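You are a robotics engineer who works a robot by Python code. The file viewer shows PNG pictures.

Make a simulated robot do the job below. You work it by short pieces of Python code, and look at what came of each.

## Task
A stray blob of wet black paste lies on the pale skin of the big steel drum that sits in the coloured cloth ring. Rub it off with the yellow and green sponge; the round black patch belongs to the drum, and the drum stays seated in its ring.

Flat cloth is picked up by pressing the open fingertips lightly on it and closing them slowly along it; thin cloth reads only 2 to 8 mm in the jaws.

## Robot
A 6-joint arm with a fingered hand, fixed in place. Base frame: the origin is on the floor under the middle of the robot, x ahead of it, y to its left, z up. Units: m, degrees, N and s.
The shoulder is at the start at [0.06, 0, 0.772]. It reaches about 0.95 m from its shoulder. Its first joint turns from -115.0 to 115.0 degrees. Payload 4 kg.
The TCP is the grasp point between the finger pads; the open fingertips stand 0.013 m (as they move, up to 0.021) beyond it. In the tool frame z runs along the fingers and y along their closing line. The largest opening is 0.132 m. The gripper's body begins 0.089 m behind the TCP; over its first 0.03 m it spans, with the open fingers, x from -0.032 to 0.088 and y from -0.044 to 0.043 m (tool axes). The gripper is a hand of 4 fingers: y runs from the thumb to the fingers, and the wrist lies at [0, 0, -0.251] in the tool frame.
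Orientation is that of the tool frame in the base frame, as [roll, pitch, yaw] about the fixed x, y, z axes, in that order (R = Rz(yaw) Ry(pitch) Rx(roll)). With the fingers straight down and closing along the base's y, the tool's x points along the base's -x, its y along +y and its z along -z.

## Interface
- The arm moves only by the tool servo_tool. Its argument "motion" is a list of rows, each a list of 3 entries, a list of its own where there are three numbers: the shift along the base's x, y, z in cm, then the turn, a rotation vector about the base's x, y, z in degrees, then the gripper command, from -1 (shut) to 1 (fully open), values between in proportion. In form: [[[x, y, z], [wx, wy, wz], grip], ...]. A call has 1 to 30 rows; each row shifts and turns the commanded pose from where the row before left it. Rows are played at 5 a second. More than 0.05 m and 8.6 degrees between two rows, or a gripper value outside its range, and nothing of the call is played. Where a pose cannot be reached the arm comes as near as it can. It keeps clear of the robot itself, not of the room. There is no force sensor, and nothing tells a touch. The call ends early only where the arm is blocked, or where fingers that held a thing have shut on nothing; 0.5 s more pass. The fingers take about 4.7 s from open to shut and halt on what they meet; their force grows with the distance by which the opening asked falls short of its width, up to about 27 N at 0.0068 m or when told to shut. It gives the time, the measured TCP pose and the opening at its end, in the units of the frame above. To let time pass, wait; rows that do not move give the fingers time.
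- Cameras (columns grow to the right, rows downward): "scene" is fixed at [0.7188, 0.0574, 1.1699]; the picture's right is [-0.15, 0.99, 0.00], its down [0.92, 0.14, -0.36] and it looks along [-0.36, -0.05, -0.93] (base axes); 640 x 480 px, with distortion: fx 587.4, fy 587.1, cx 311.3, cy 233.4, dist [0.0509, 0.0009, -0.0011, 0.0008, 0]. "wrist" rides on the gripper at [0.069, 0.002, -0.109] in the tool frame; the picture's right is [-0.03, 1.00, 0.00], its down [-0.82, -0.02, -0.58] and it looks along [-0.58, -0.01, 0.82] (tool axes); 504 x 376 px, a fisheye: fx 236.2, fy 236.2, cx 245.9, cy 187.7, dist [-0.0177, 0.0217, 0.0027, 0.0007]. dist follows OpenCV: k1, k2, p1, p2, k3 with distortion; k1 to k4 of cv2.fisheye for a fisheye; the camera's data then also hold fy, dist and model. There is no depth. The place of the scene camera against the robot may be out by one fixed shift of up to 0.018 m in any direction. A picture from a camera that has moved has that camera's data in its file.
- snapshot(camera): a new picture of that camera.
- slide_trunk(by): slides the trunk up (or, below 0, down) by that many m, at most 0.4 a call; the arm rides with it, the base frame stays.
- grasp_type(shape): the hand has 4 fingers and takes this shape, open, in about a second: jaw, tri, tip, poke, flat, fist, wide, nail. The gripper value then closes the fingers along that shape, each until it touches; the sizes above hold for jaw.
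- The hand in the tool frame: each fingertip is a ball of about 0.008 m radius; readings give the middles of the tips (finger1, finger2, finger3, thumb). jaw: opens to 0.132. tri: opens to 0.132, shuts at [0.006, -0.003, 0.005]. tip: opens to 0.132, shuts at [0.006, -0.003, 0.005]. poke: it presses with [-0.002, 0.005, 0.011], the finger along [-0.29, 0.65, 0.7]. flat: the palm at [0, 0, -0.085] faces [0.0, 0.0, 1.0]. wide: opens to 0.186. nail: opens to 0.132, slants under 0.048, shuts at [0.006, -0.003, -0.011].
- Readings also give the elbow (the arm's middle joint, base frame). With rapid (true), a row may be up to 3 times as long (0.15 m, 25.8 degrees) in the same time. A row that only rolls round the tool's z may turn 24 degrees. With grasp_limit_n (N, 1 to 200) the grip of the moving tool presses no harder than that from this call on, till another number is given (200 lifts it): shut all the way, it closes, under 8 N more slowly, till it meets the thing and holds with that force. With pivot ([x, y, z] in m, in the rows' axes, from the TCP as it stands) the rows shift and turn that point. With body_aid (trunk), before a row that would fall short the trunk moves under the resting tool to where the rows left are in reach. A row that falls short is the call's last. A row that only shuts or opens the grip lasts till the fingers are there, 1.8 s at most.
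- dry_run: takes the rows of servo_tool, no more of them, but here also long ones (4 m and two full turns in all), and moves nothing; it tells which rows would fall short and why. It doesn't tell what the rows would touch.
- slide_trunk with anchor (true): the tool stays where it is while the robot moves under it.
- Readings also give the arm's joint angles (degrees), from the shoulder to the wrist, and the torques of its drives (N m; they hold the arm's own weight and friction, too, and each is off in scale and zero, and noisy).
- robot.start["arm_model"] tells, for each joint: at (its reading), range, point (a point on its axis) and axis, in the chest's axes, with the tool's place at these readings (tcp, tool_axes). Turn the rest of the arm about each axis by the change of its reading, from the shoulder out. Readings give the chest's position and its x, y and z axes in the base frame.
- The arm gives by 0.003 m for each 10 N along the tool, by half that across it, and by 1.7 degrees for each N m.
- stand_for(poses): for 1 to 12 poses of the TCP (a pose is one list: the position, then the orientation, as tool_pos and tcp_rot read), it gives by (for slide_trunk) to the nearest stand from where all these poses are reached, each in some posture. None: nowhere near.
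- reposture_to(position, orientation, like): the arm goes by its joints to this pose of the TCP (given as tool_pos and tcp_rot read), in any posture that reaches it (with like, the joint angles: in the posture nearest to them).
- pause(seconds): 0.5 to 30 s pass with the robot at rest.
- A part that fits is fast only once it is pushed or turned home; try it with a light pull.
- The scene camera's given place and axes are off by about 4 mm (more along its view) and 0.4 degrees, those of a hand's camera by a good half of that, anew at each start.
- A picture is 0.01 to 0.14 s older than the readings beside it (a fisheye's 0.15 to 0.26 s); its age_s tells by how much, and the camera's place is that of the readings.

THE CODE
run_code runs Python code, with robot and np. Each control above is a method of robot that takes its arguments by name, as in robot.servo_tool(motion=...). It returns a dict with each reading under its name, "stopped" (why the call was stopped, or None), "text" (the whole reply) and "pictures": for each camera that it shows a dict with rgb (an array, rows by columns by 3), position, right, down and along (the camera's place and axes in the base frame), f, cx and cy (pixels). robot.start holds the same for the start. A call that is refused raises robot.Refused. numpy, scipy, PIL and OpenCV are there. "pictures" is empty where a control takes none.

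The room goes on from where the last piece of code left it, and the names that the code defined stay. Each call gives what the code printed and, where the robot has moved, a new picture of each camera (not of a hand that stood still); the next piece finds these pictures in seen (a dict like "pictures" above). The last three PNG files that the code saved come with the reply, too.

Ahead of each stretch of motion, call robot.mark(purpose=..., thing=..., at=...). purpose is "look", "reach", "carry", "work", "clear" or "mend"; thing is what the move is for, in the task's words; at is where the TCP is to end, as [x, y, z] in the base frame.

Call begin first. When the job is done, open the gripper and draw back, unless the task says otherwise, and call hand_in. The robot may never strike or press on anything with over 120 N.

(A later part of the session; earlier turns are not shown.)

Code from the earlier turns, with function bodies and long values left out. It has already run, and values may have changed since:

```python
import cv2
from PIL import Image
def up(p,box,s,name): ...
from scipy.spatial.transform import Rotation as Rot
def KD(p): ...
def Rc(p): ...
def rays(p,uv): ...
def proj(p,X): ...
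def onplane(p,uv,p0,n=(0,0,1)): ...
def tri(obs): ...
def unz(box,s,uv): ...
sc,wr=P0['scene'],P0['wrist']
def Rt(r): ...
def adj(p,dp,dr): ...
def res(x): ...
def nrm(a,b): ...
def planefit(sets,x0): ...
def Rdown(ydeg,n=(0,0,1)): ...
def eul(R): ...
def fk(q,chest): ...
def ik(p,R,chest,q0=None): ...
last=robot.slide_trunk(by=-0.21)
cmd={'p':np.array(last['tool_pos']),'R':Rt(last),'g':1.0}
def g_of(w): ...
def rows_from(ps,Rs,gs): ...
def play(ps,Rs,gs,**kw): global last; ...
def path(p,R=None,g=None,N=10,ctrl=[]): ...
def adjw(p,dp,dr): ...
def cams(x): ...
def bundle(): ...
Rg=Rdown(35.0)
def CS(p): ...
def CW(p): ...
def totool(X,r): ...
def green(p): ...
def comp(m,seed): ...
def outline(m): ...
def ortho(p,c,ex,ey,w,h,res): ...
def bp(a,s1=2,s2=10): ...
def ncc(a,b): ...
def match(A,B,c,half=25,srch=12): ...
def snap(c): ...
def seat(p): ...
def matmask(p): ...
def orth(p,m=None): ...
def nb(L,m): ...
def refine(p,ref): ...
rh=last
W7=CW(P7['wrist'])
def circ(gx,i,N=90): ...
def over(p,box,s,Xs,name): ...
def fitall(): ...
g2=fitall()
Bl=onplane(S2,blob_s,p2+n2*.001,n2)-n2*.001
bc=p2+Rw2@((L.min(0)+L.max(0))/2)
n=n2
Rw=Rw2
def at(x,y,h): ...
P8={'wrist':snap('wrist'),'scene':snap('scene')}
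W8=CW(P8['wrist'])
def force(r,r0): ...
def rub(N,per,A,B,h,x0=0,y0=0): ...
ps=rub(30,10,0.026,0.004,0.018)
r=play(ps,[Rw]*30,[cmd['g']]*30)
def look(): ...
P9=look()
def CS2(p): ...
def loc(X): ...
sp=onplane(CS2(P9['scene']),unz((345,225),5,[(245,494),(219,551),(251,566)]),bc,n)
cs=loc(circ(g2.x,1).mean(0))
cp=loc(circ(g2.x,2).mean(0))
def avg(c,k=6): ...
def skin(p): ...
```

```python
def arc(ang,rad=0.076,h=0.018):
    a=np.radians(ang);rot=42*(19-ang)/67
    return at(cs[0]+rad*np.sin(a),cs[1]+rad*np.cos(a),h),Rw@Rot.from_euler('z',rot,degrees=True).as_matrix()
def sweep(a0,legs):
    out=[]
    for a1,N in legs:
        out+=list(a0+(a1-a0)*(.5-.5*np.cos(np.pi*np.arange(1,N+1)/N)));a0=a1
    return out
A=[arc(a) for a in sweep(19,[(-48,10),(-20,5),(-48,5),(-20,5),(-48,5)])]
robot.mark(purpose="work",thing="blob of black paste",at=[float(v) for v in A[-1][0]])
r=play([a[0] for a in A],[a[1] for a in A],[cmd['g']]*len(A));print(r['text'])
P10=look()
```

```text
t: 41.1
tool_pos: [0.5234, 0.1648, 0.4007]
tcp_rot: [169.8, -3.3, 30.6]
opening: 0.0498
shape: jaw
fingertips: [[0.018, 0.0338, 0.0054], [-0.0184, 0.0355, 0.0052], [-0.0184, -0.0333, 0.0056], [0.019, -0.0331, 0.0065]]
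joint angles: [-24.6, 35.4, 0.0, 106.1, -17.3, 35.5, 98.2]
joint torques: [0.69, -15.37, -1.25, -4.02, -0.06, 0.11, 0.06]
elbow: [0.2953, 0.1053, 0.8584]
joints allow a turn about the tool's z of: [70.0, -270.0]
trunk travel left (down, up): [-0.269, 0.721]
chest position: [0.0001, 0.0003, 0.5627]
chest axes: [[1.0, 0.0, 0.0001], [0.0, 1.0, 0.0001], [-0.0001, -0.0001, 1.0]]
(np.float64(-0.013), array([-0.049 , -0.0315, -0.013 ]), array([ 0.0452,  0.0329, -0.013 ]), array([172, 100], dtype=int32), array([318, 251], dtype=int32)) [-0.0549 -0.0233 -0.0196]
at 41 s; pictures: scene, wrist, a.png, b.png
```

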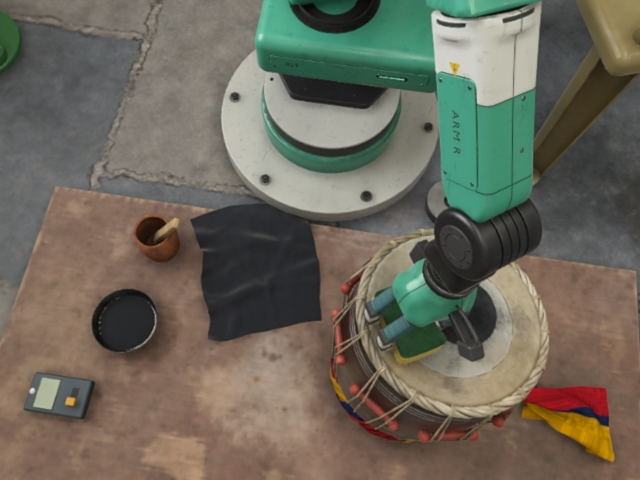

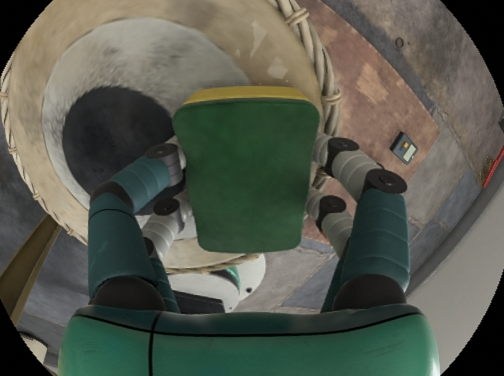

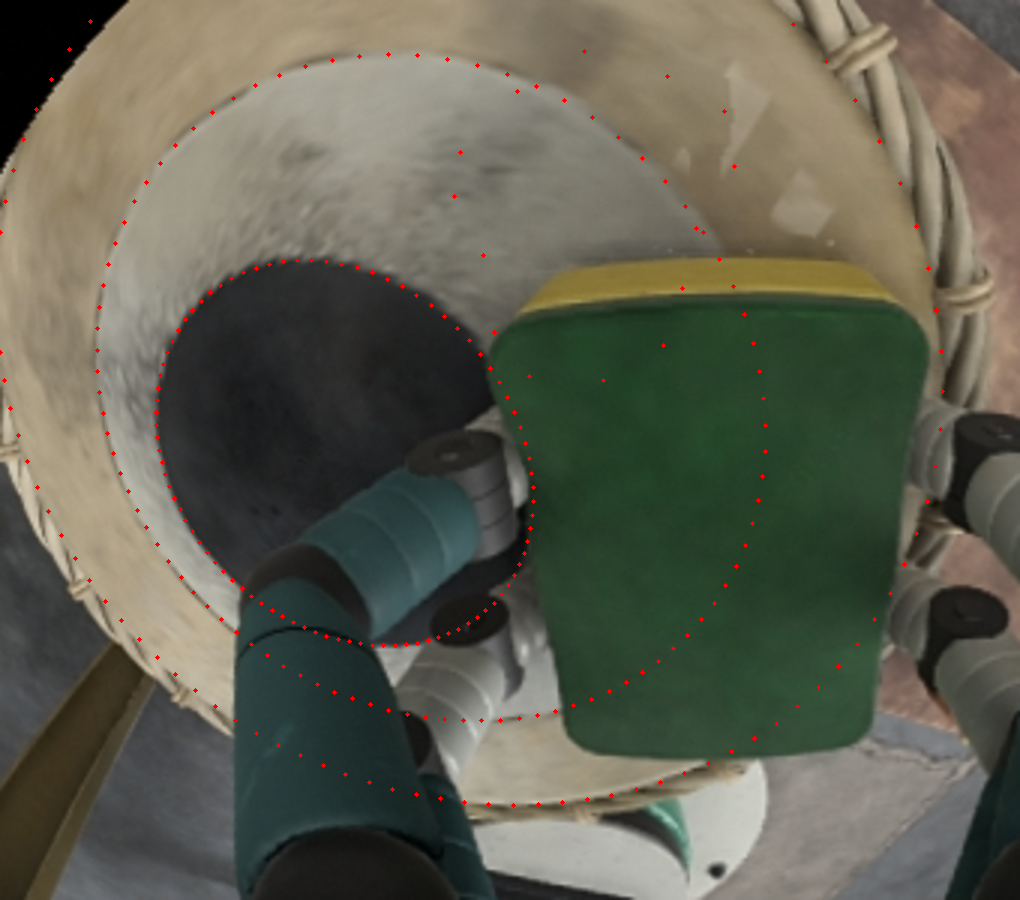

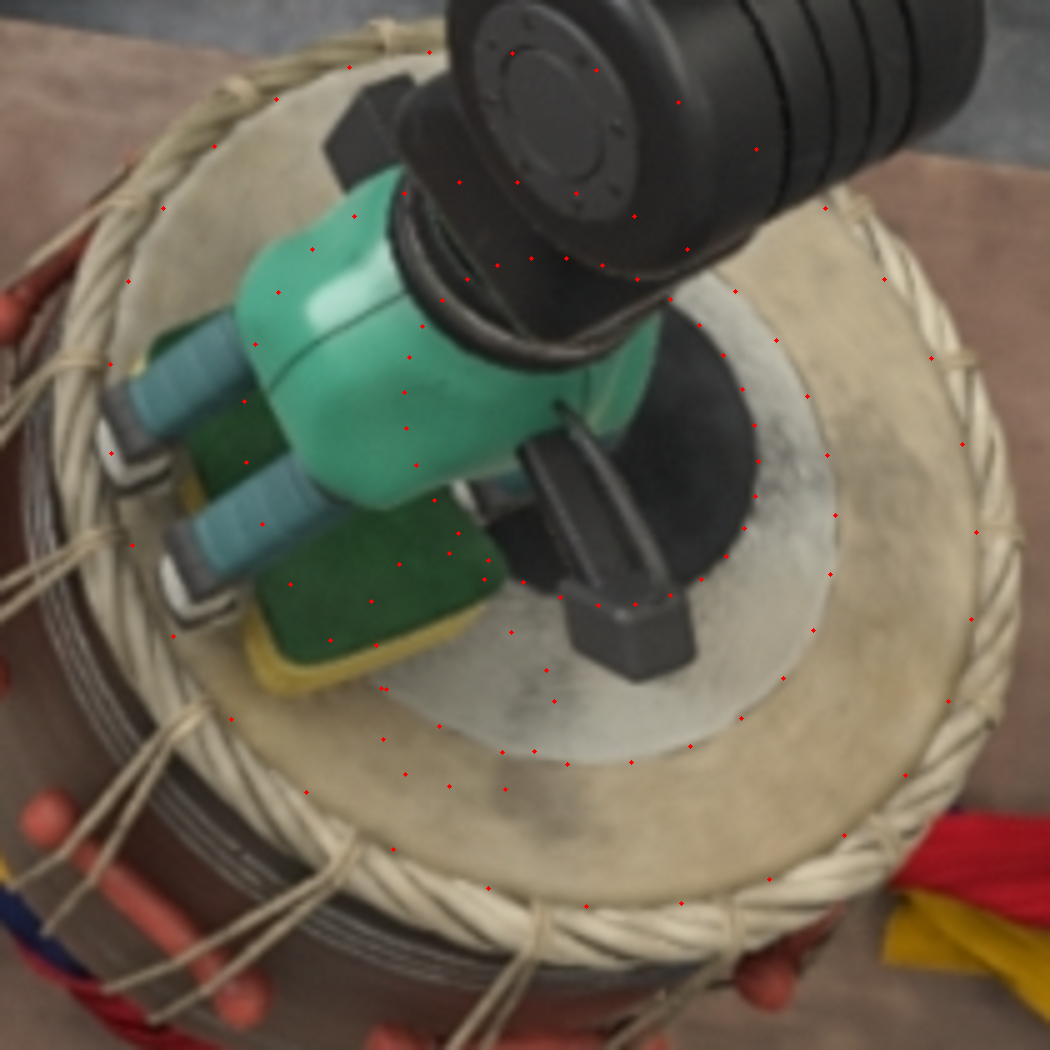

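```python
wa=avg('wrist');sa=avg('scene')
Image.fromarray(np.hstack([skin(CS2(sc)),skin(CS2(sa))])).save('a.png')
Image.fromarray(np.hstack([skin(W7),skin(CW(wa))])).save('b.png')
up(wa,(90,0,340,140),6,'c.png')
```

```text
at 41 s; pictures: a.png, b.png, c.png
```

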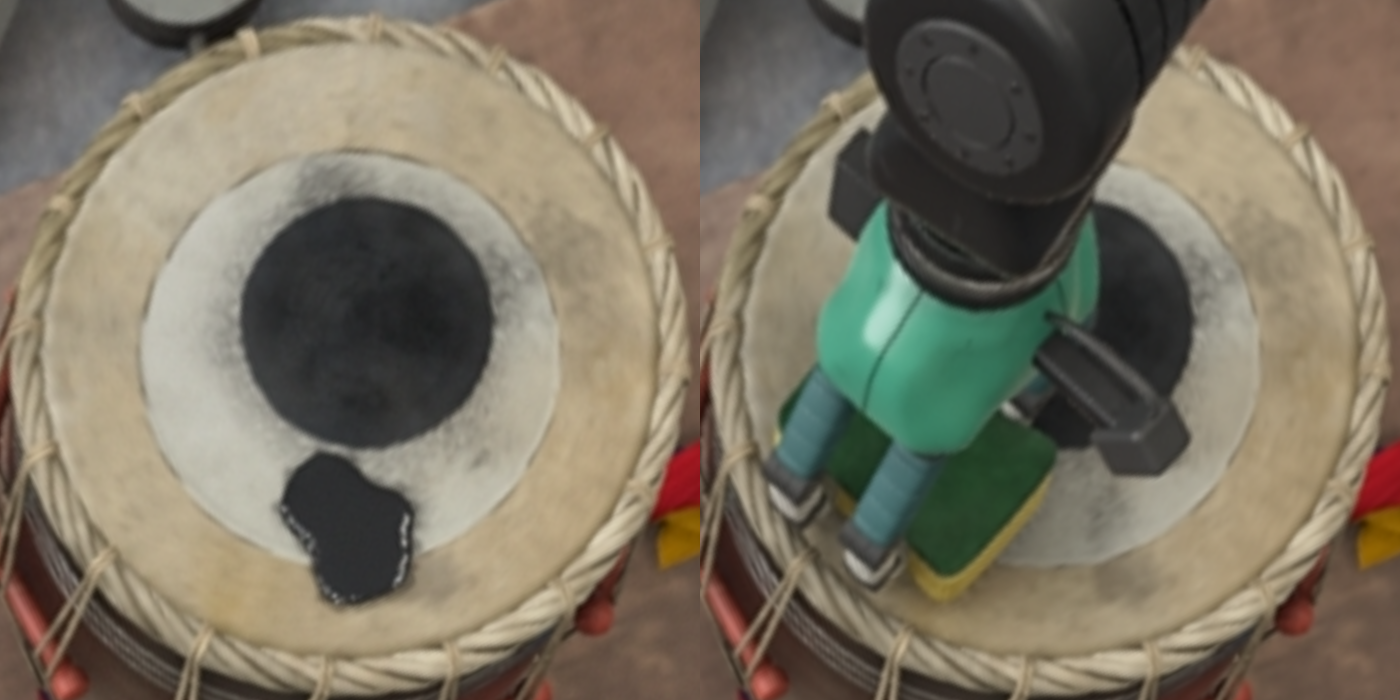

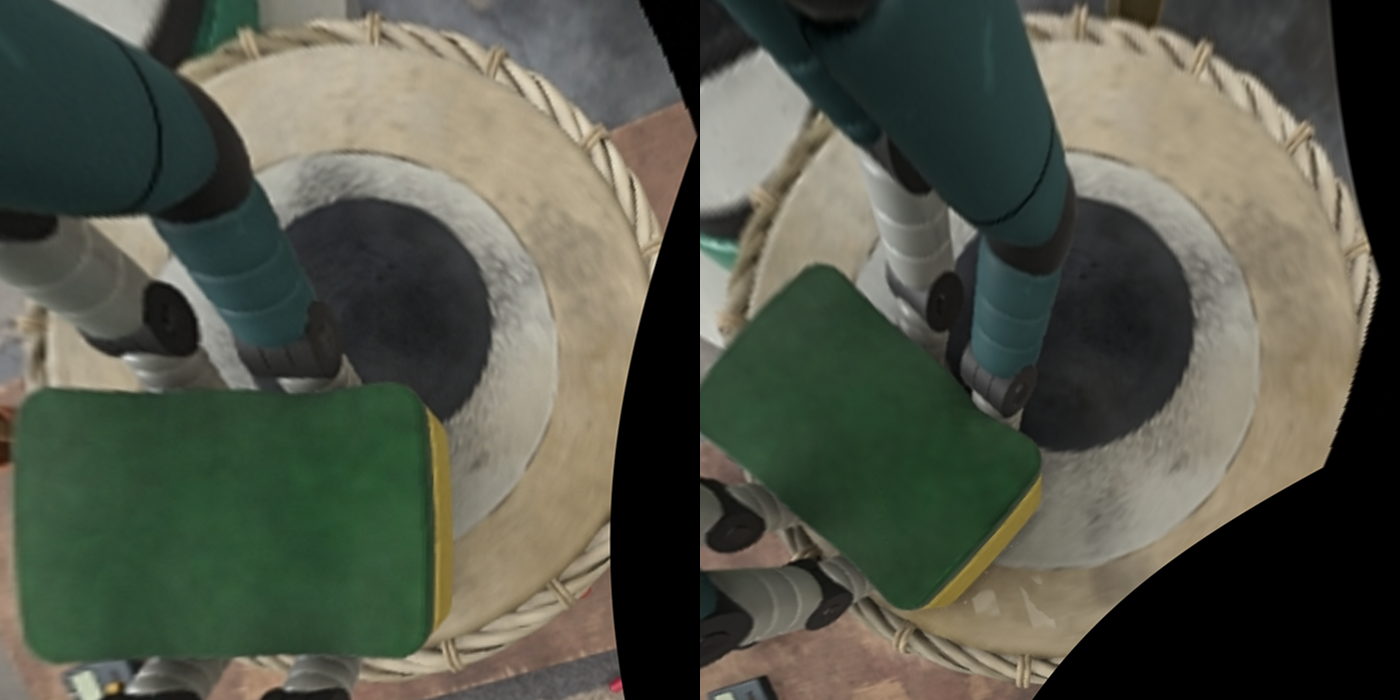

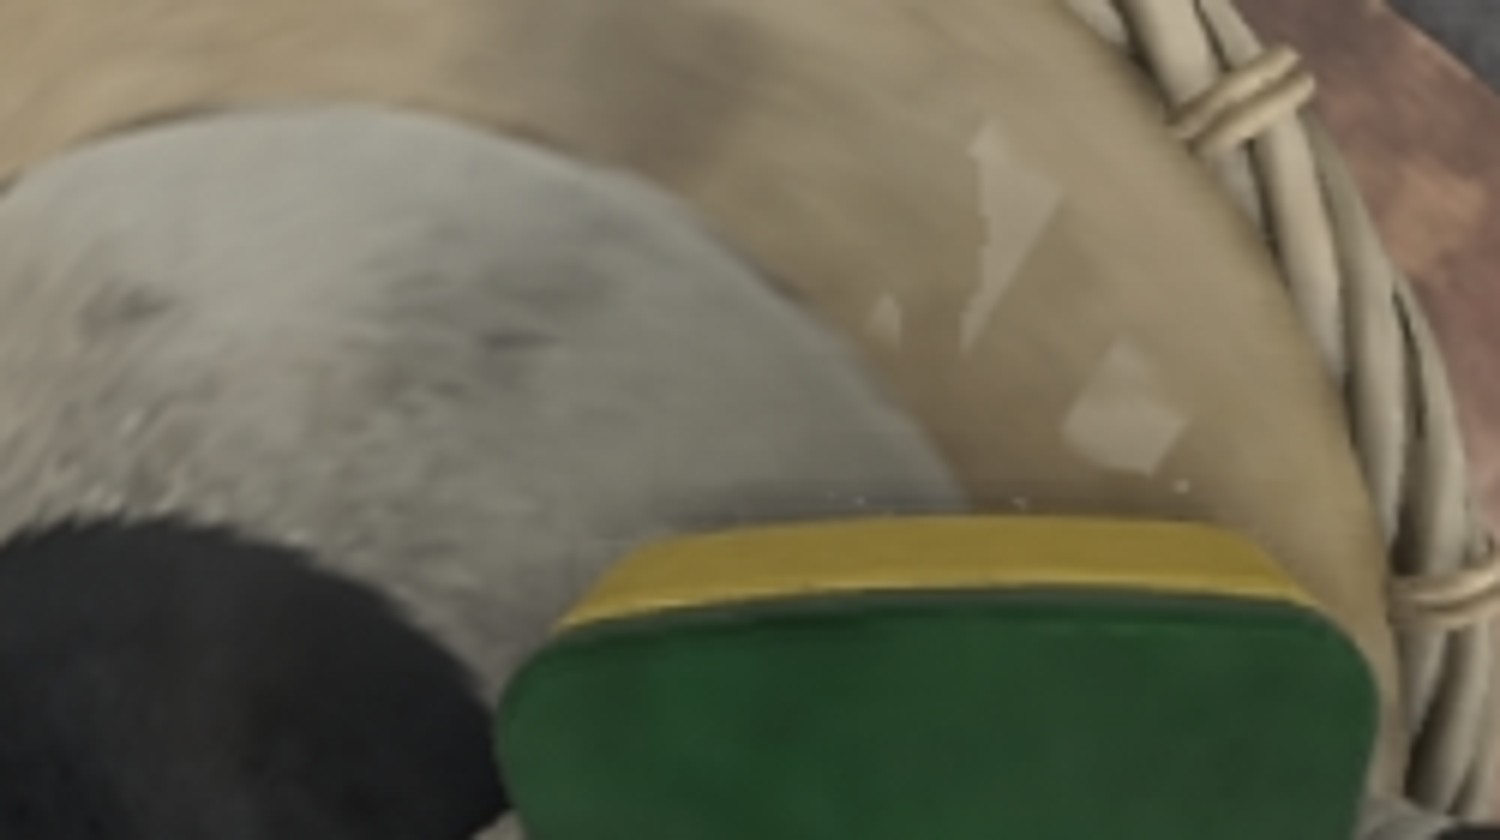

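```python
mid=np.array([.575,-.05,.45])
robot.mark(purpose="carry",thing="yellow and green sponge",at=[0.6265,-0.1625,0.031])
R0=cmd['R'];Rm=Rdown(-10)
N=15
ps,Rs,gs=path(mid,Rm,None,N=N,ctrl=[cmd['p']+n*0.08,[.545,.06,.50]])
rv=Rot.from_matrix(Rm@R0.T).as_rotvec();u=np.clip((np.arange(1,N+1)-3)/(N-3),0,1);u=.5-.5*np.cos(np.pi*u)
Rs=[Rot.from_rotvec(rv*t).as_matrix()@R0 for t in u]
r=play(ps,Rs,gs);print(r['text'])
sa=avg('scene',8)
A0=skin(CS2(sc));A1=skin(CS2(sa))
Image.fromarray(np.hstack([A0,A1])).save('a.png')
d=np.log(cv2.GaussianBlur(A1.astype(np.float32).mean(2),(0,0),2))-np.log(cv2.GaussianBlur(A0.astype(np.float32).mean(2),(0,0),2))
Image.fromarray(np.clip(128+d*600,0,255).astype(np.uint8)).save('b.png')
```

```text
t: 44.6
tool_pos: [0.5763, -0.0498, 0.4488]
tcp_rot: [179.6, 0.0, 79.8]
opening: 0.0501
shape: jaw
fingertips: [[0.018, 0.0338, 0.0054], [-0.0184, 0.0355, 0.0052], [-0.0184, -0.0333, 0.0056], [0.0199, -0.0337, 0.0057]]
joint angles: [5.5, 35.8, 0.0, 92.5, -0.1, 51.4, 4.7]
joint torques: [0.73, -17.64, -0.94, -5.5, -0.15, -0.18, 0.03]
elbow: [0.3166, -0.0219, 0.8588]
joints allow a turn about the tool's z of: [160.0, -170.0]
trunk travel left (down, up): [-0.269, 0.721]
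chest position: [0.0002, 0.0003, 0.5627]
chest axes: [[1.0, 0.0, 0.0], [0.0, 1.0, 0.0], [0.0, 0.0, 1.0]]
at 45 s; pictures: scene, wrist, a.png, b.png
```

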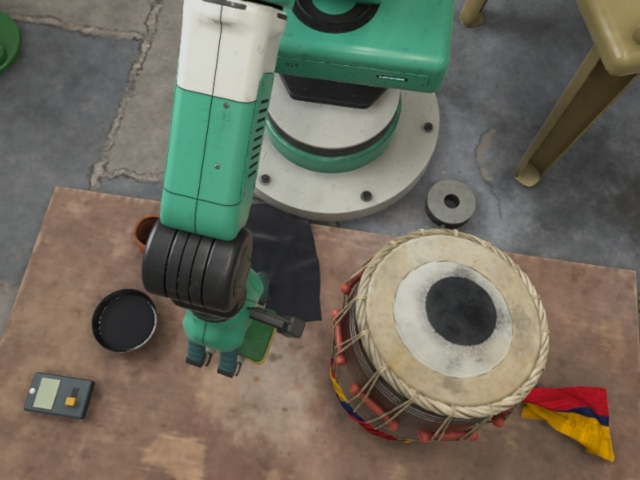

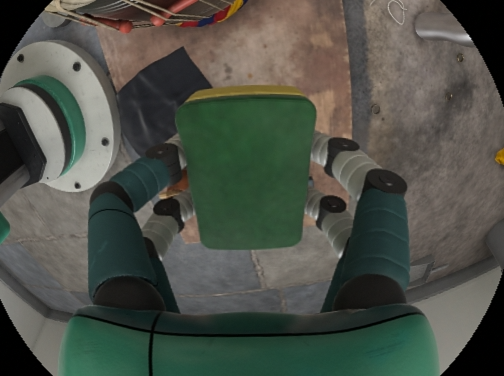

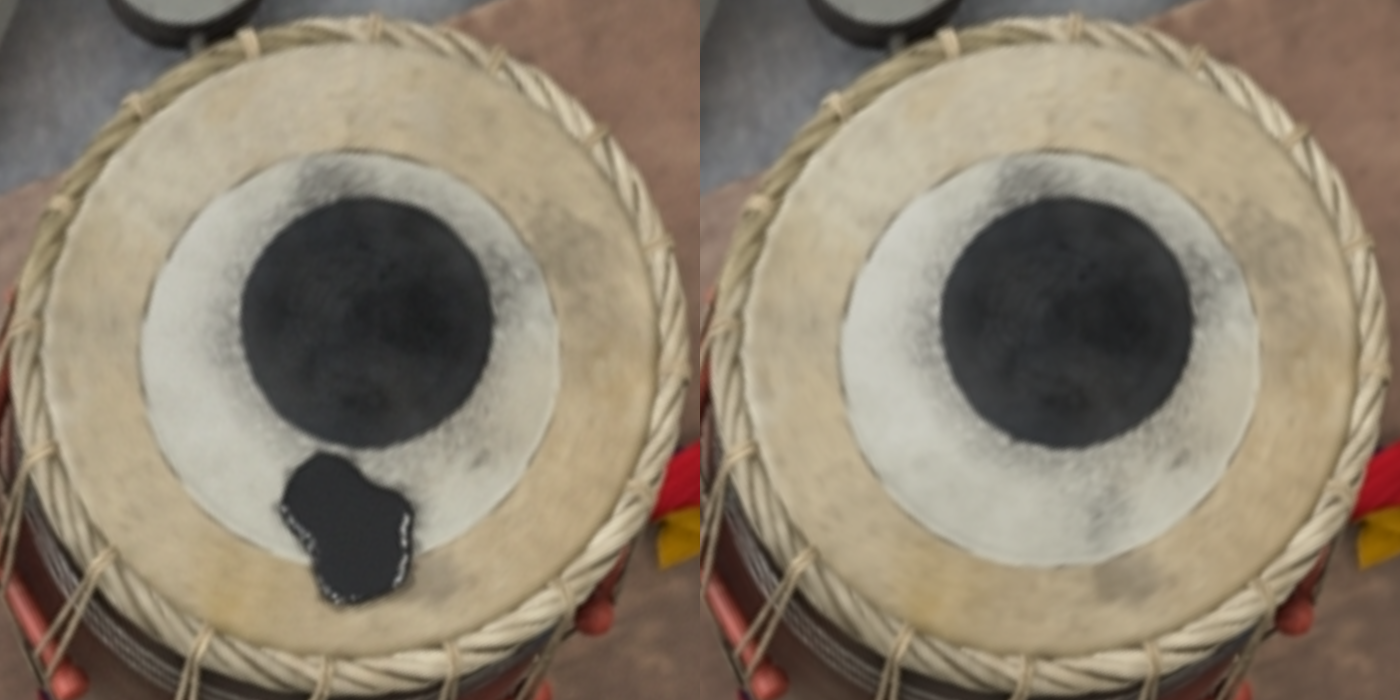

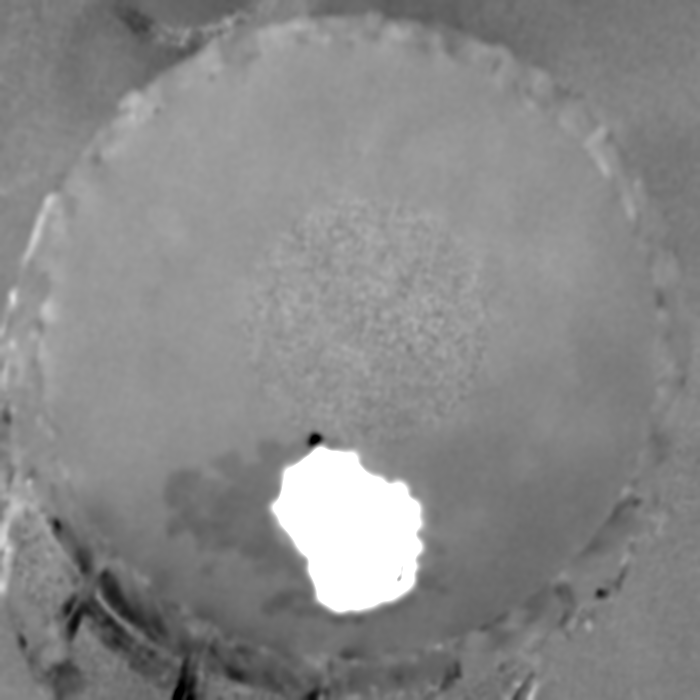

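```python
sa=avg('scene',12)
def cr(p,box,s):
    im=Image.fromarray(p['rgb']).crop(box);return np.array(im.resize((im.width*s,im.height*s),Image.BICUBIC))
Image.fromarray(np.hstack([cr(sc,(385,305,465,395),9),cr(sa,(385,305,465,395),9)])).save('a.png')
spk=np.array([cs[0]+(315-350)*.0004,cs[1]+(439-350)*.0004]);u=proj(CS2(sa),at(*spk,0))[0];print(spk,u,np.hypot(*(spk-cp[:2])))
i,j=int(round(u[1])),int(round(u[0]));print(sa['rgb'][i-3:i+4,j-3:j+4,1]);print(sc['rgb'][i-3:i+4,j-3:j+4,1])
```

```text
[-0.0127 -0.0366] [435.6983 331.3241] 0.05130318136501058
[[116  82  61  57  58  59  59]
 [146 109  73  57  57  58  58]
 [162 128  84  60  56  56  57]
 [159 130  95  69  57  55  56]
 [149 131 114  94  74  61  56]
 [153 147 143 134 115  88  64]
 [160 156 154 155 149 124  91]]
[[116  81  59  56  57  57  57]
 [147 109  75  58  56  55  56]
 [167 136 100  71  57  55  56]
 [169 157 131  96  68  55  55]
 [157 160 149 121  89  64  55]
 [152 149 141 134 117  89  65]
 [147 132 118 121 132 119  92]]
at 45 s; pictures: a.png
```

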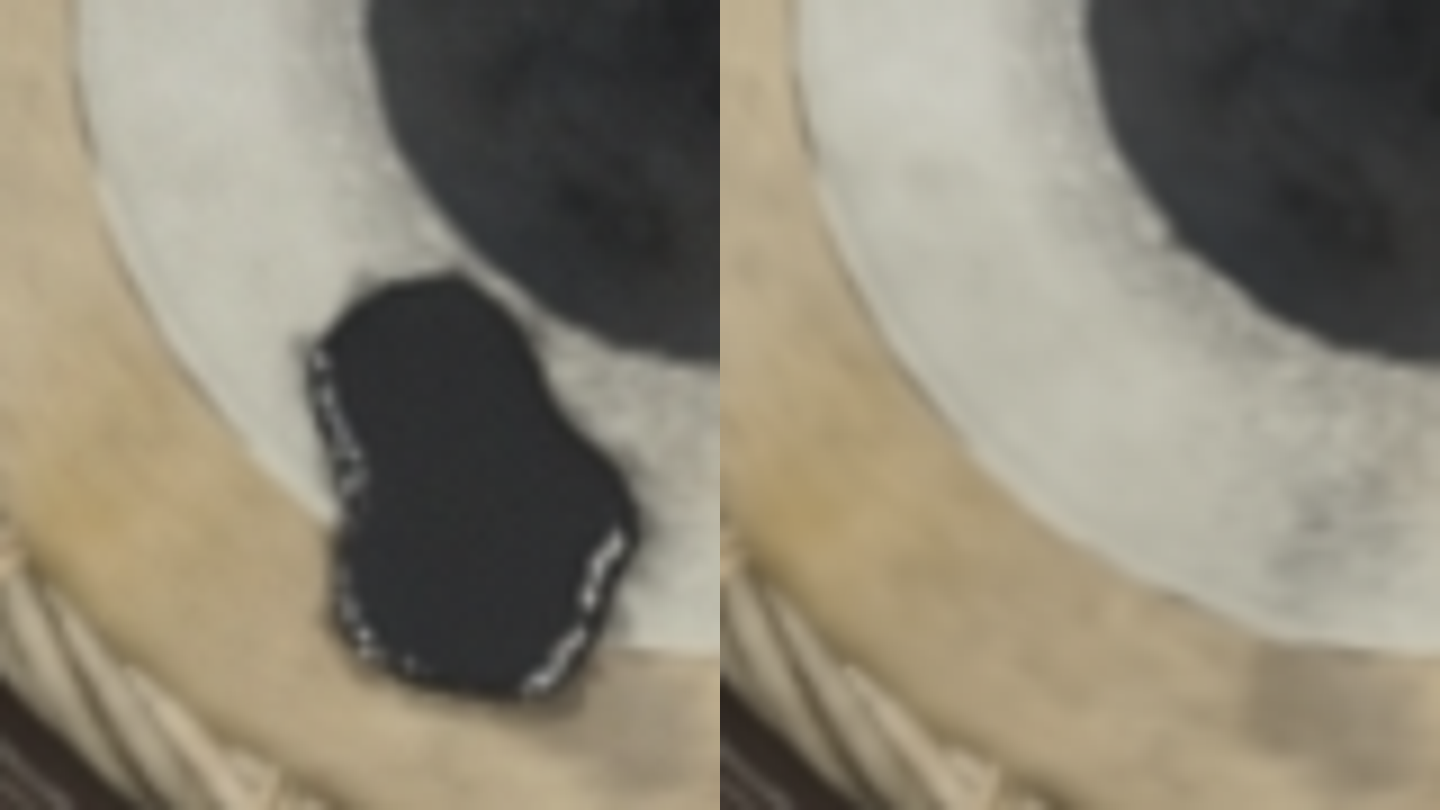

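```python
st=at(-0.006,-0.017,0.0175)
robot.mark(purpose="reach",thing="last speck of black paste",at=[float(v) for v in st])
R0=cmd['R'];N=18
ps,Rs,gs=path(st,Rw,None,N=N,ctrl=[[.555,.08,.49],st+n*0.085,st+n*0.05])
rv=Rot.from_matrix(Rw@R0.T).as_rotvec();u=np.clip(np.arange(1,N+1)/(N-4),0,1);u=.5-.5*np.cos(np.pi*u)
Rs=[Rot.from_rotvec(rv*t).as_matrix()@R0 for t in u]
print(loc(ps))
r=play(ps,Rs,gs);print(r['stopped'],loc(r['tool_pos']))
if r['stopped'] is None:
    ps=rub(24,8,0.015,0.002,0.0175,x0=-0.021,y0=-0.017)
    robot.mark(purpose="work",thing="last speck of black paste",at=[float(v) for v in ps[-1]])
    r=play(ps,[Rw]*24,[cmd['g']]*24);print(r['text'])
P11=look()
```

```text
[[-0.243   0.0949 -0.0362]
 [-0.2327  0.0903 -0.0412]
 [-0.2157  0.0827 -0.0487]
 [-0.1929  0.0724 -0.0577]
 [-0.1655  0.0597 -0.0668]
 [-0.1354  0.0456 -0.0748]
 [-0.105   0.0312 -0.0804]
 [-0.0767  0.0176 -0.0828]
 [-0.0526  0.0059 -0.0817]
 [-0.0339 -0.0032 -0.0771]
 [-0.0209 -0.0096 -0.0696]
 [-0.0129 -0.0136 -0.0601]
 [-0.0086 -0.0157 -0.0497]
 [-0.0068 -0.0166 -0.0395]
 [-0.0061 -0.0169 -0.0305]
 [-0.006  -0.017  -0.0234]
 [-0.006  -0.017  -0.019 ]
 [-0.006  -0.017  -0.0175]]
None [-0.0051 -0.0174 -0.0188]
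t: 53.6
tool_pos: [0.544, 0.2099, 0.3955]
tcp_rot: [170.1, 4.1, 72.2]
opening: 0.0501
shape: jaw
fingertips: [[0.018, 0.0338, 0.0054], [-0.0179, 0.0342, 0.005], [-0.0184, -0.0333, 0.0056], [0.0199, -0.0337, 0.0057]]
joint angles: [-28.1, 39.7, 0.0, 97.7, -15.6, 39.8, 57.3]
joint torques: [-0.42, -16.01, -1.29, -5.2, -0.06, -0.61, 0.07]
elbow: [0.3062, 0.1316, 0.8378]
joints allow a turn about the tool's z of: [110.0, -230.0]
trunk travel left (down, up): [-0.269, 0.721]
chest position: [0.0001, 0.0003, 0.5627]
chest axes: [[1.0, 0.0, 0.0003], [0.0, 1.0, 0.0001], [-0.0003, -0.0001, 1.0]]
(np.float64(-0.0155), array([-0.0456, -0.0302, -0.0155]), array([ 0.0486,  0.0341, -0.0155]), array([172,  93], dtype=int32), array([320, 251], dtype=int32)) [-0.0054 -0.0179 -0.0172]
at 54 s; pictures: scene, wrist, a.png, b.png
```

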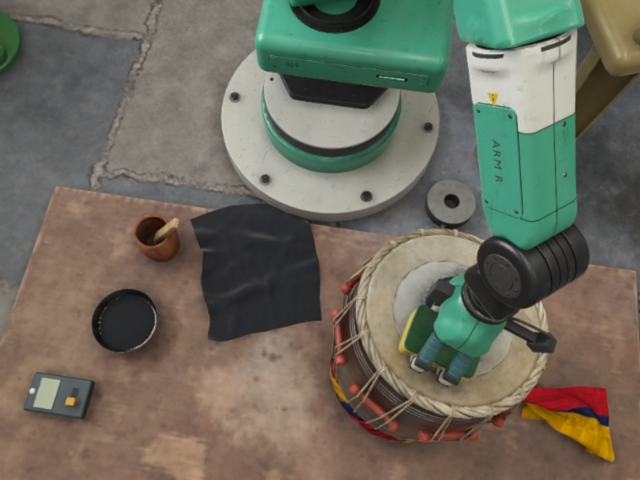

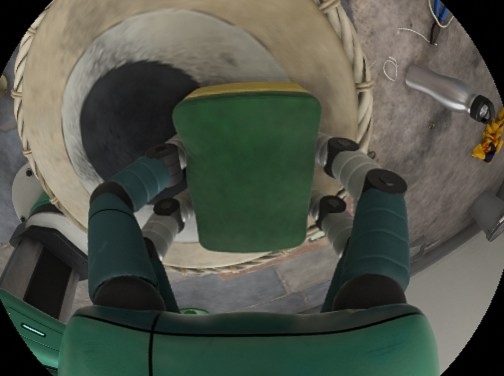

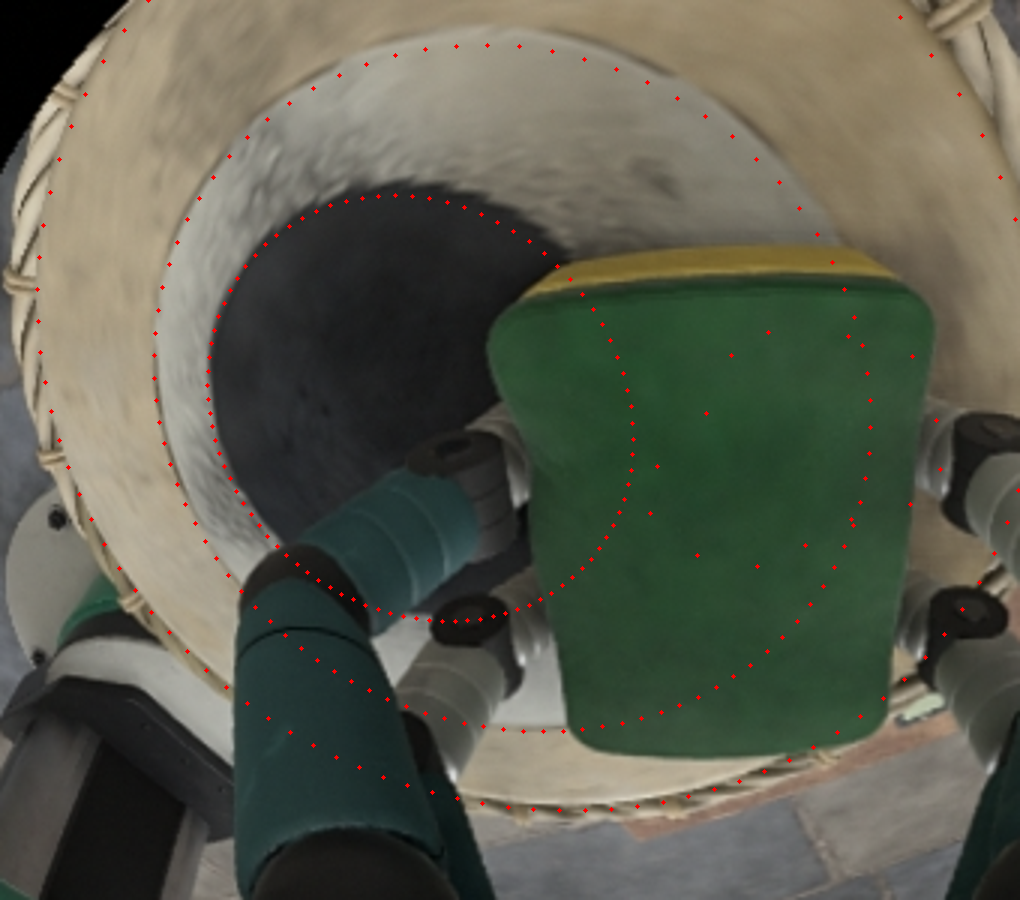

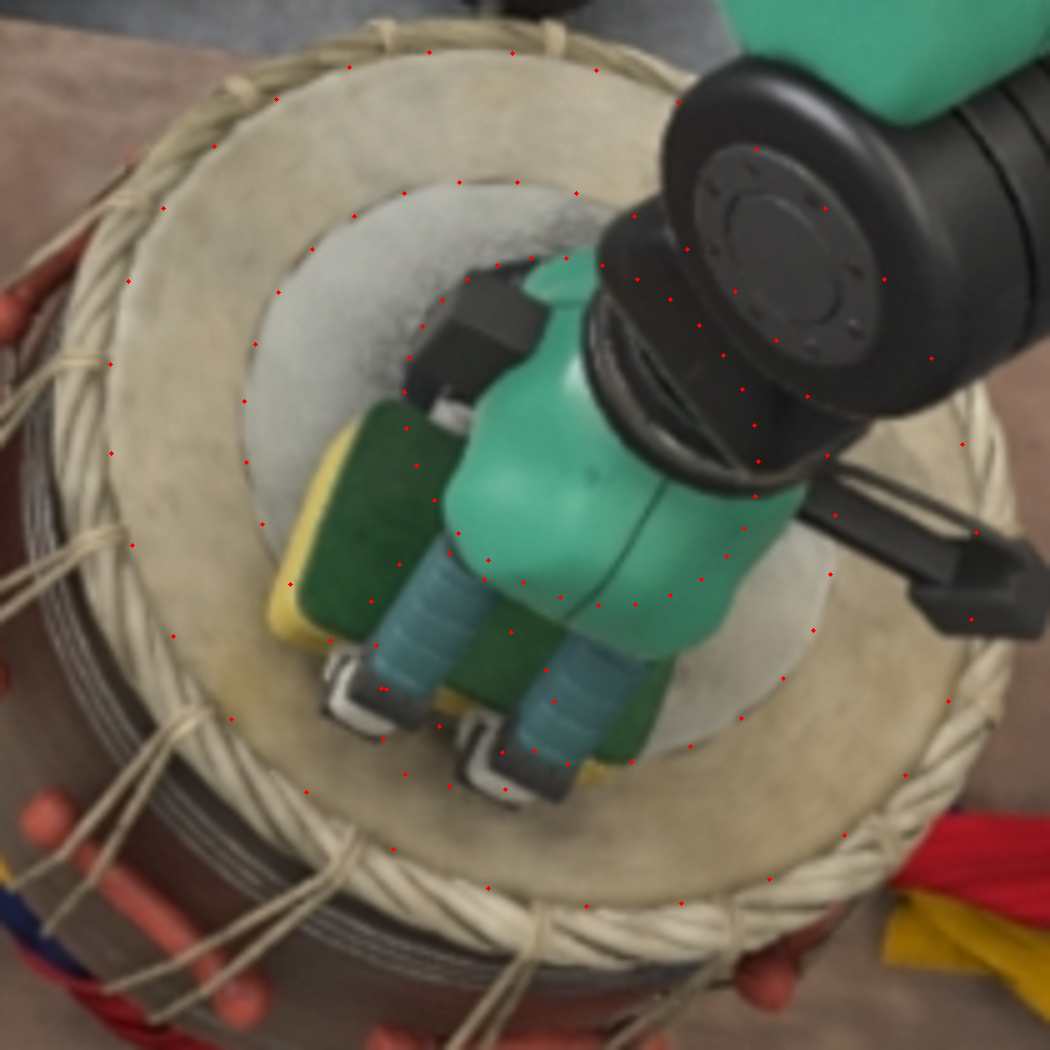

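```python
home=np.array([.6265,-.1625,.0305])
robot.mark(purpose="carry",thing="yellow and green sponge",at=[float(v) for v in home])
R0=cmd['R'];N=30
ps,Rs,gs=path(home+[0,0,.03],Rg,None,N=N,ctrl=[cmd['p']+n*0.17,[.60,-.12,.56],home+[0,0,.27]])
rv=Rot.from_matrix(Rg@R0.T).as_rotvec();u=np.clip((np.arange(1,N+1)-5)/22,0,1);u=.5-.5*np.cos(np.pi*u)
Rs=[Rot.from_rotvec(rv*t).as_matrix()@R0 for t in u]
Lp=loc(ps);rr=np.hypot(Lp[:,0]-cs[0],Lp[:,1]-cs[1]);print(np.c_[rr,-Lp[:,2]][:20])
assert (-Lp[5:,2][rr[5:]<0.21]).min()>0.06
r=play(ps,Rs,gs);print(r['text'])
sa=avg('scene',12)
A1=skin(CS2(sa))
Image.fromarray(np.hstack([A0,A1])).save('a.png')
d=np.log(cv2.GaussianBlur(A1.astype(np.float32).mean(2),(0,0),2))-np.log(cv2.GaussianBlur(A0.astype(np.float32).mean(2),(0,0),2))
Image.fromarray(np.clip(128+d*600,0,255).astype(np.uint8)).save('b.png')
Image.fromarray(np.hstack([cr(sc,(385,305,465,395),9),cr(sa,(385,305,465,395),9)])).save('c.png')
print(seat(snap('wrist')))
```

```text
[[ 0.0557  0.0194]
 [ 0.0558  0.0248]
 [ 0.0564  0.0333]
 [ 0.058   0.0444]
 [ 0.0614  0.057 ]
 [ 0.0674  0.0701]
 [ 0.0771  0.0826]
 [ 0.0913  0.0932]
 [ 0.1104  0.1009]
 [ 0.134   0.1045]
 [ 0.1613  0.1031]
 [ 0.191   0.0962]
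 [ 0.2216  0.0835]
 [ 0.2519  0.0648]
 [ 0.2802  0.0405]
 [ 0.3055  0.0112]
 [ 0.327  -0.0223]
 [ 0.3441 -0.0589]
 [ 0.3568 -0.0975]
 [ 0.3654 -0.1367]]
t: 60.0
tool_pos: [0.6254, -0.1616, 0.0603]
tcp_rot: [179.8, 0.1, 125.1]
opening: 0.05
shape: jaw
fingertips: [[0.018, 0.0338, 0.0054], [-0.0172, 0.0346, 0.0054], [-0.0184, -0.0333, 0.0056], [0.0199, -0.0337, 0.0057]]
joint angles: [16.0, 87.5, 0.0, 59.0, 0.1, 33.3, -51.1]
joint torques: [-0.15, -23.52, -1.38, -4.37, -0.1, -0.18, 0.12]
elbow: [0.4343, -0.1089, 0.5422]
joints allow a turn about the tool's z of: [220.0, -120.0]
trunk travel left (down, up): [-0.269, 0.721]
chest position: [0.0002, 0.0003, 0.5627]
chest axes: [[1.0, 0.0, 0.0], [0.0, 1.0, 0.0], [0.0, 0.0, 1.0]]
(np.float64(-0.011), array([-0.048 , -0.0302, -0.011 ]), array([ 0.0463,  0.0331, -0.011 ]), array([176,  96], dtype=int32), array([314, 248], dtype=int32))
at 60 s; pictures: scene, wrist, a.png, b.png, c.png
```

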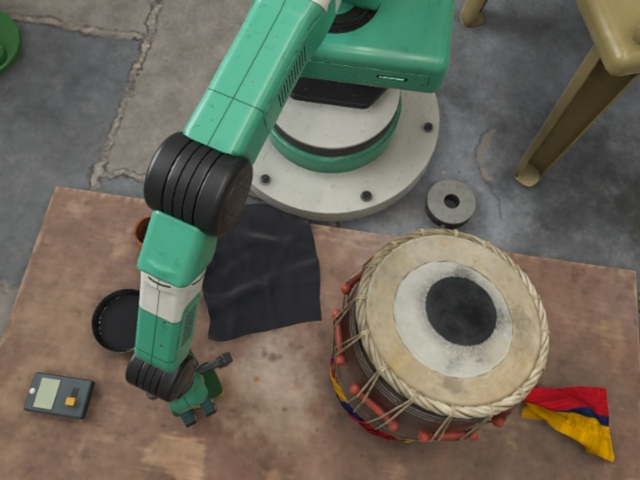

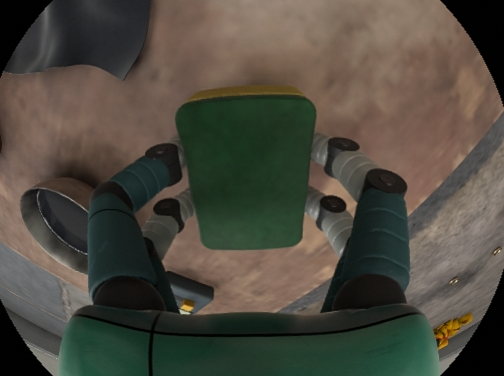

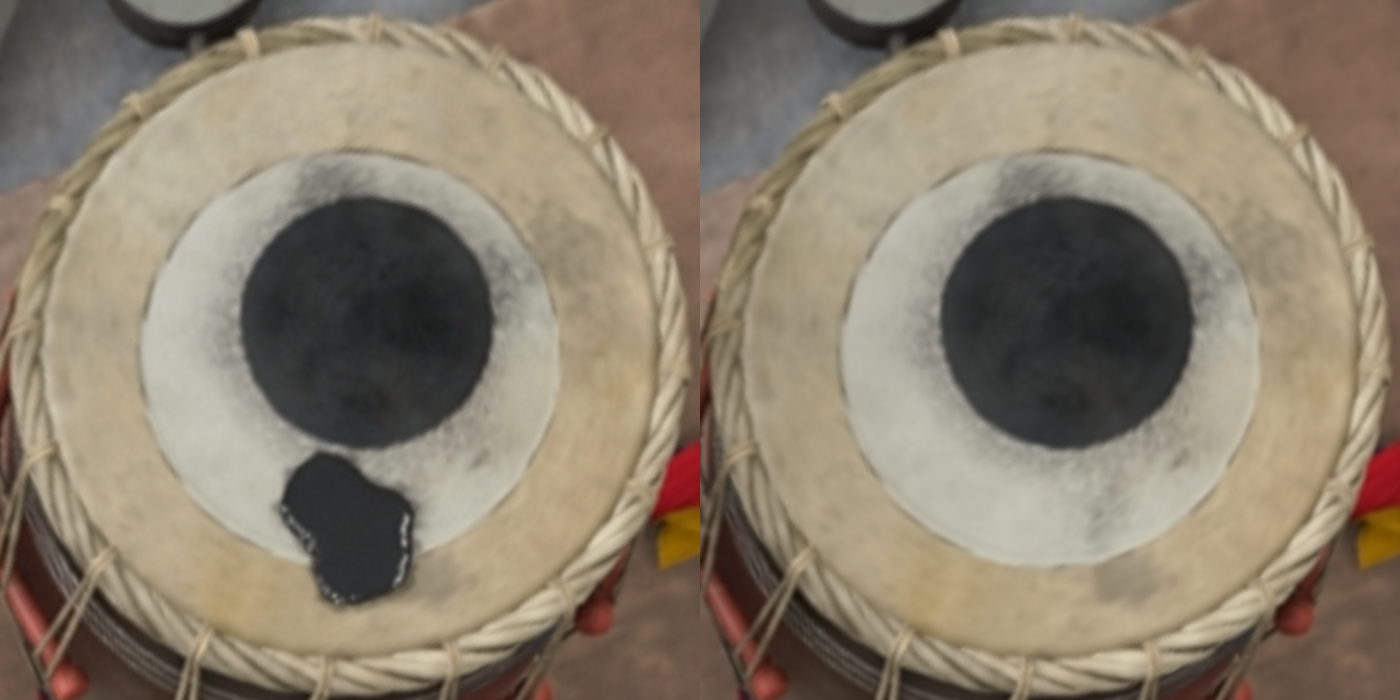

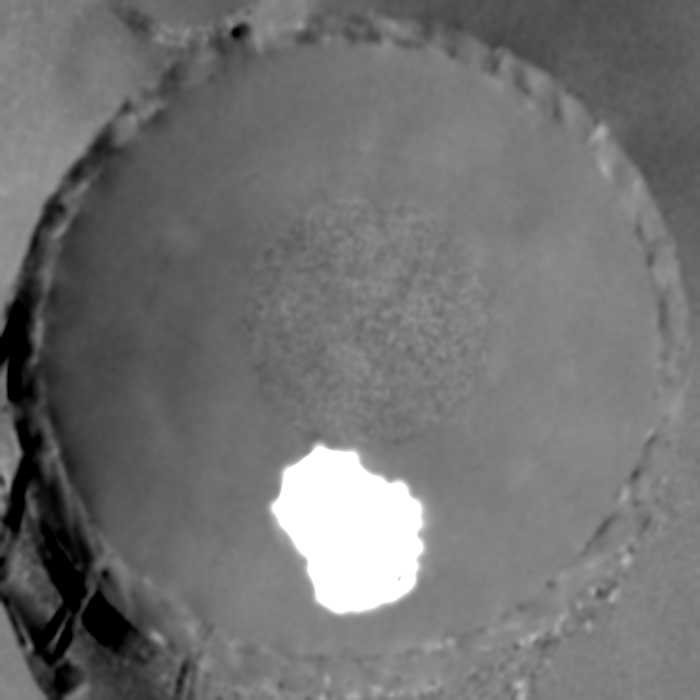

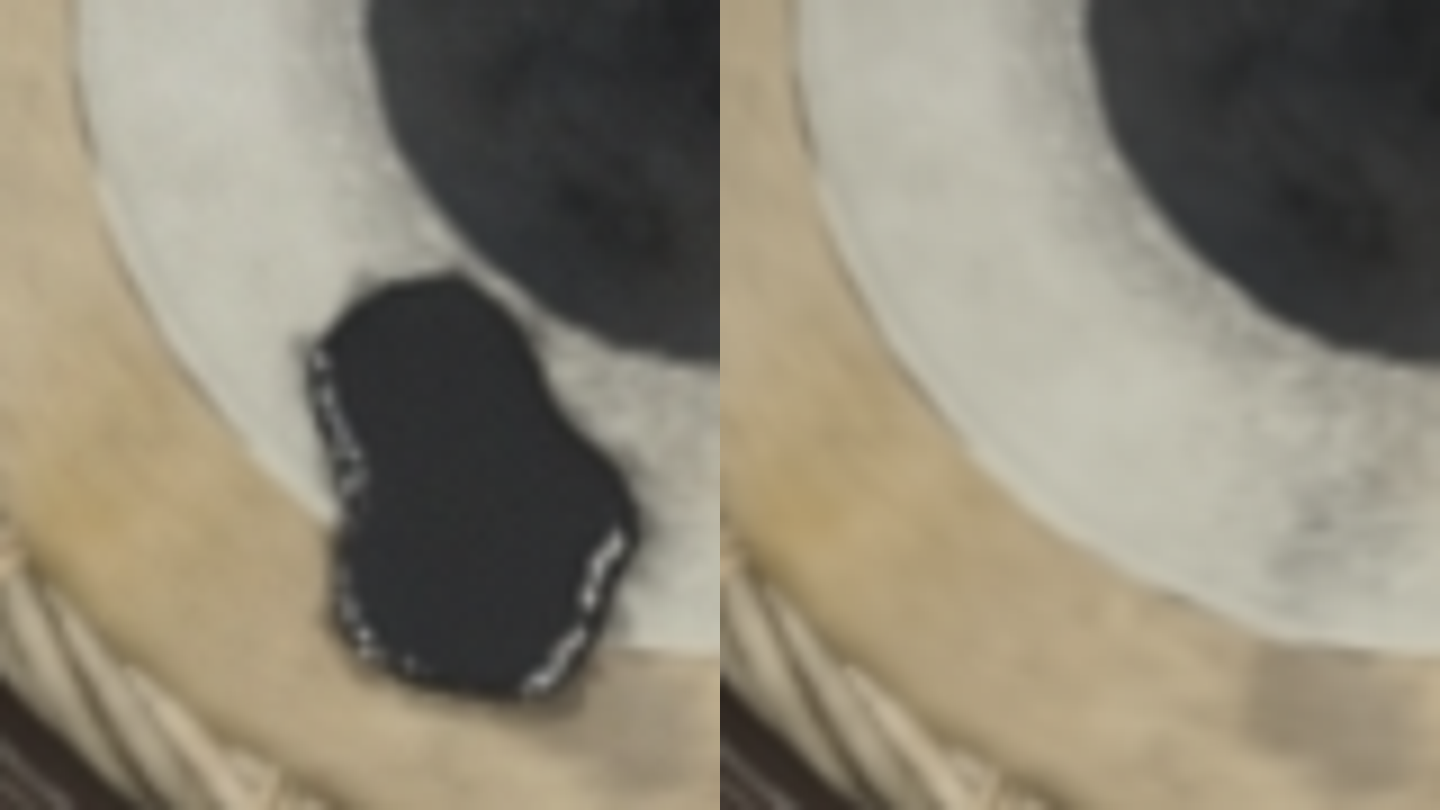

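```python
home=np.array([.6265,-.1625,.029])
robot.mark(purpose="carry",thing="yellow and green sponge",at=[float(v) for v in home])
r=play(*path(home,Rg,None,N=5));print(r['tool_pos'],r['stopped'])
away=np.array([.60,-.17,.22])
robot.mark(purpose="clear",thing="yellow and green sponge",at=[float(v) for v in away])
ps,Rs,gs=path(away,Rg,None,N=10,ctrl=[home+[0,0,.12]])
gs=list(np.linspace(g_of(.09),1,10))
r=play([home]*2+ps,[Rg]*2+Rs,[g_of(.09)]*2+gs);print(r['text'])
se=avg('scene',4)
Image.fromarray(np.hstack([sc['rgb'],se['rgb']])).save('a.png')
```

```text
[0.6253, -0.1609, 0.0278] None
t: 64.9
tool_pos: [0.6004, -0.1714, 0.2208]
tcp_rot: [179.7, 0.2, 125.1]
opening: 0.1299
shape: jaw
fingertips: [[0.0183, 0.0742, 0.0057], [-0.0176, 0.0737, 0.0053], [-0.0187, -0.0737, 0.0047], [0.0179, -0.0742, 0.0046]]
joint angles: [17.6, 63.9, 0.0, 82.1, 0.1, 33.8, -52.7]
joint torques: [0.45, -21.01, -1.02, -4.56, -0.13, -0.03, 0.05]
elbow: [0.4098, -0.1083, 0.6982]
joints allow a turn about the tool's z of: [220.0, -120.0]
trunk travel left (down, up): [-0.269, 0.721]
chest position: [0.0002, 0.0003, 0.5627]
chest axes: [[1.0, 0.0, 0.0], [0.0, 1.0, 0.0], [0.0, 0.0, 1.0]]
at 65 s; pictures: scene, wrist, a.png
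```

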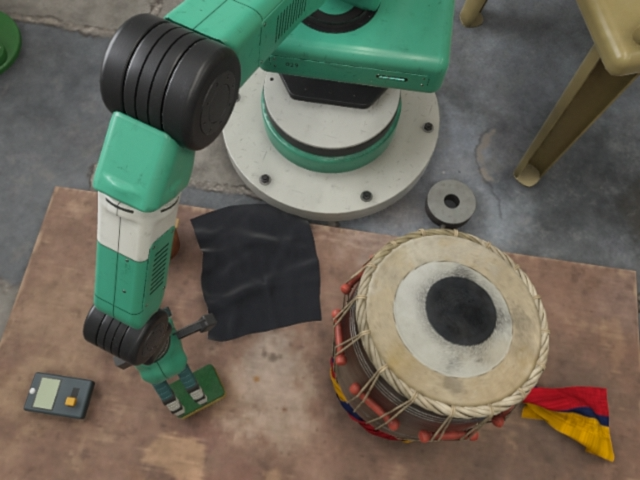

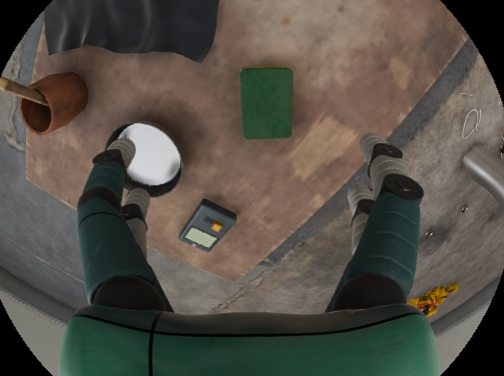

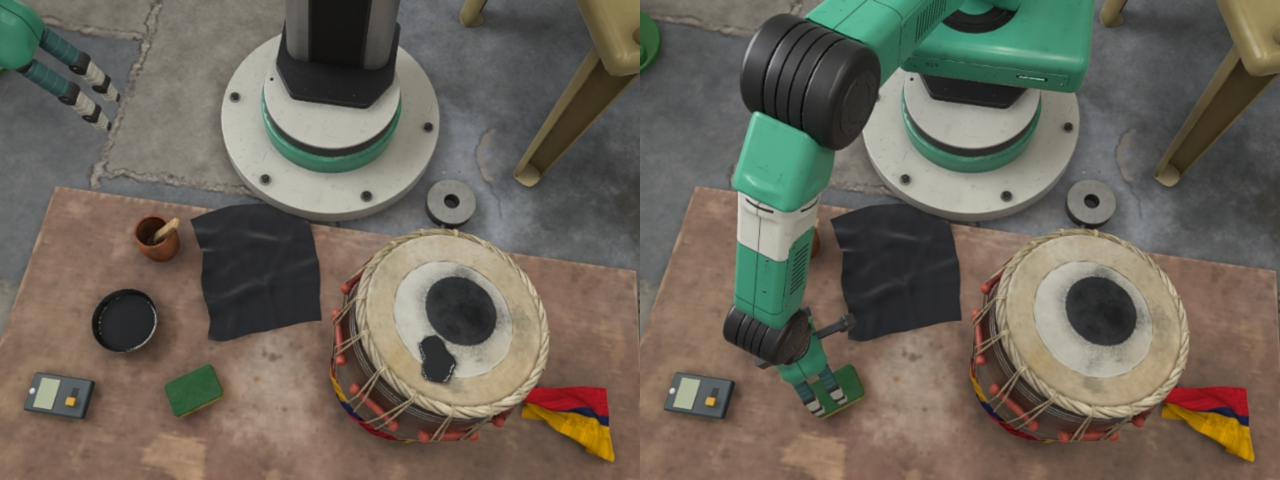

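Request:
hand_in()

```text
Handed in.
```

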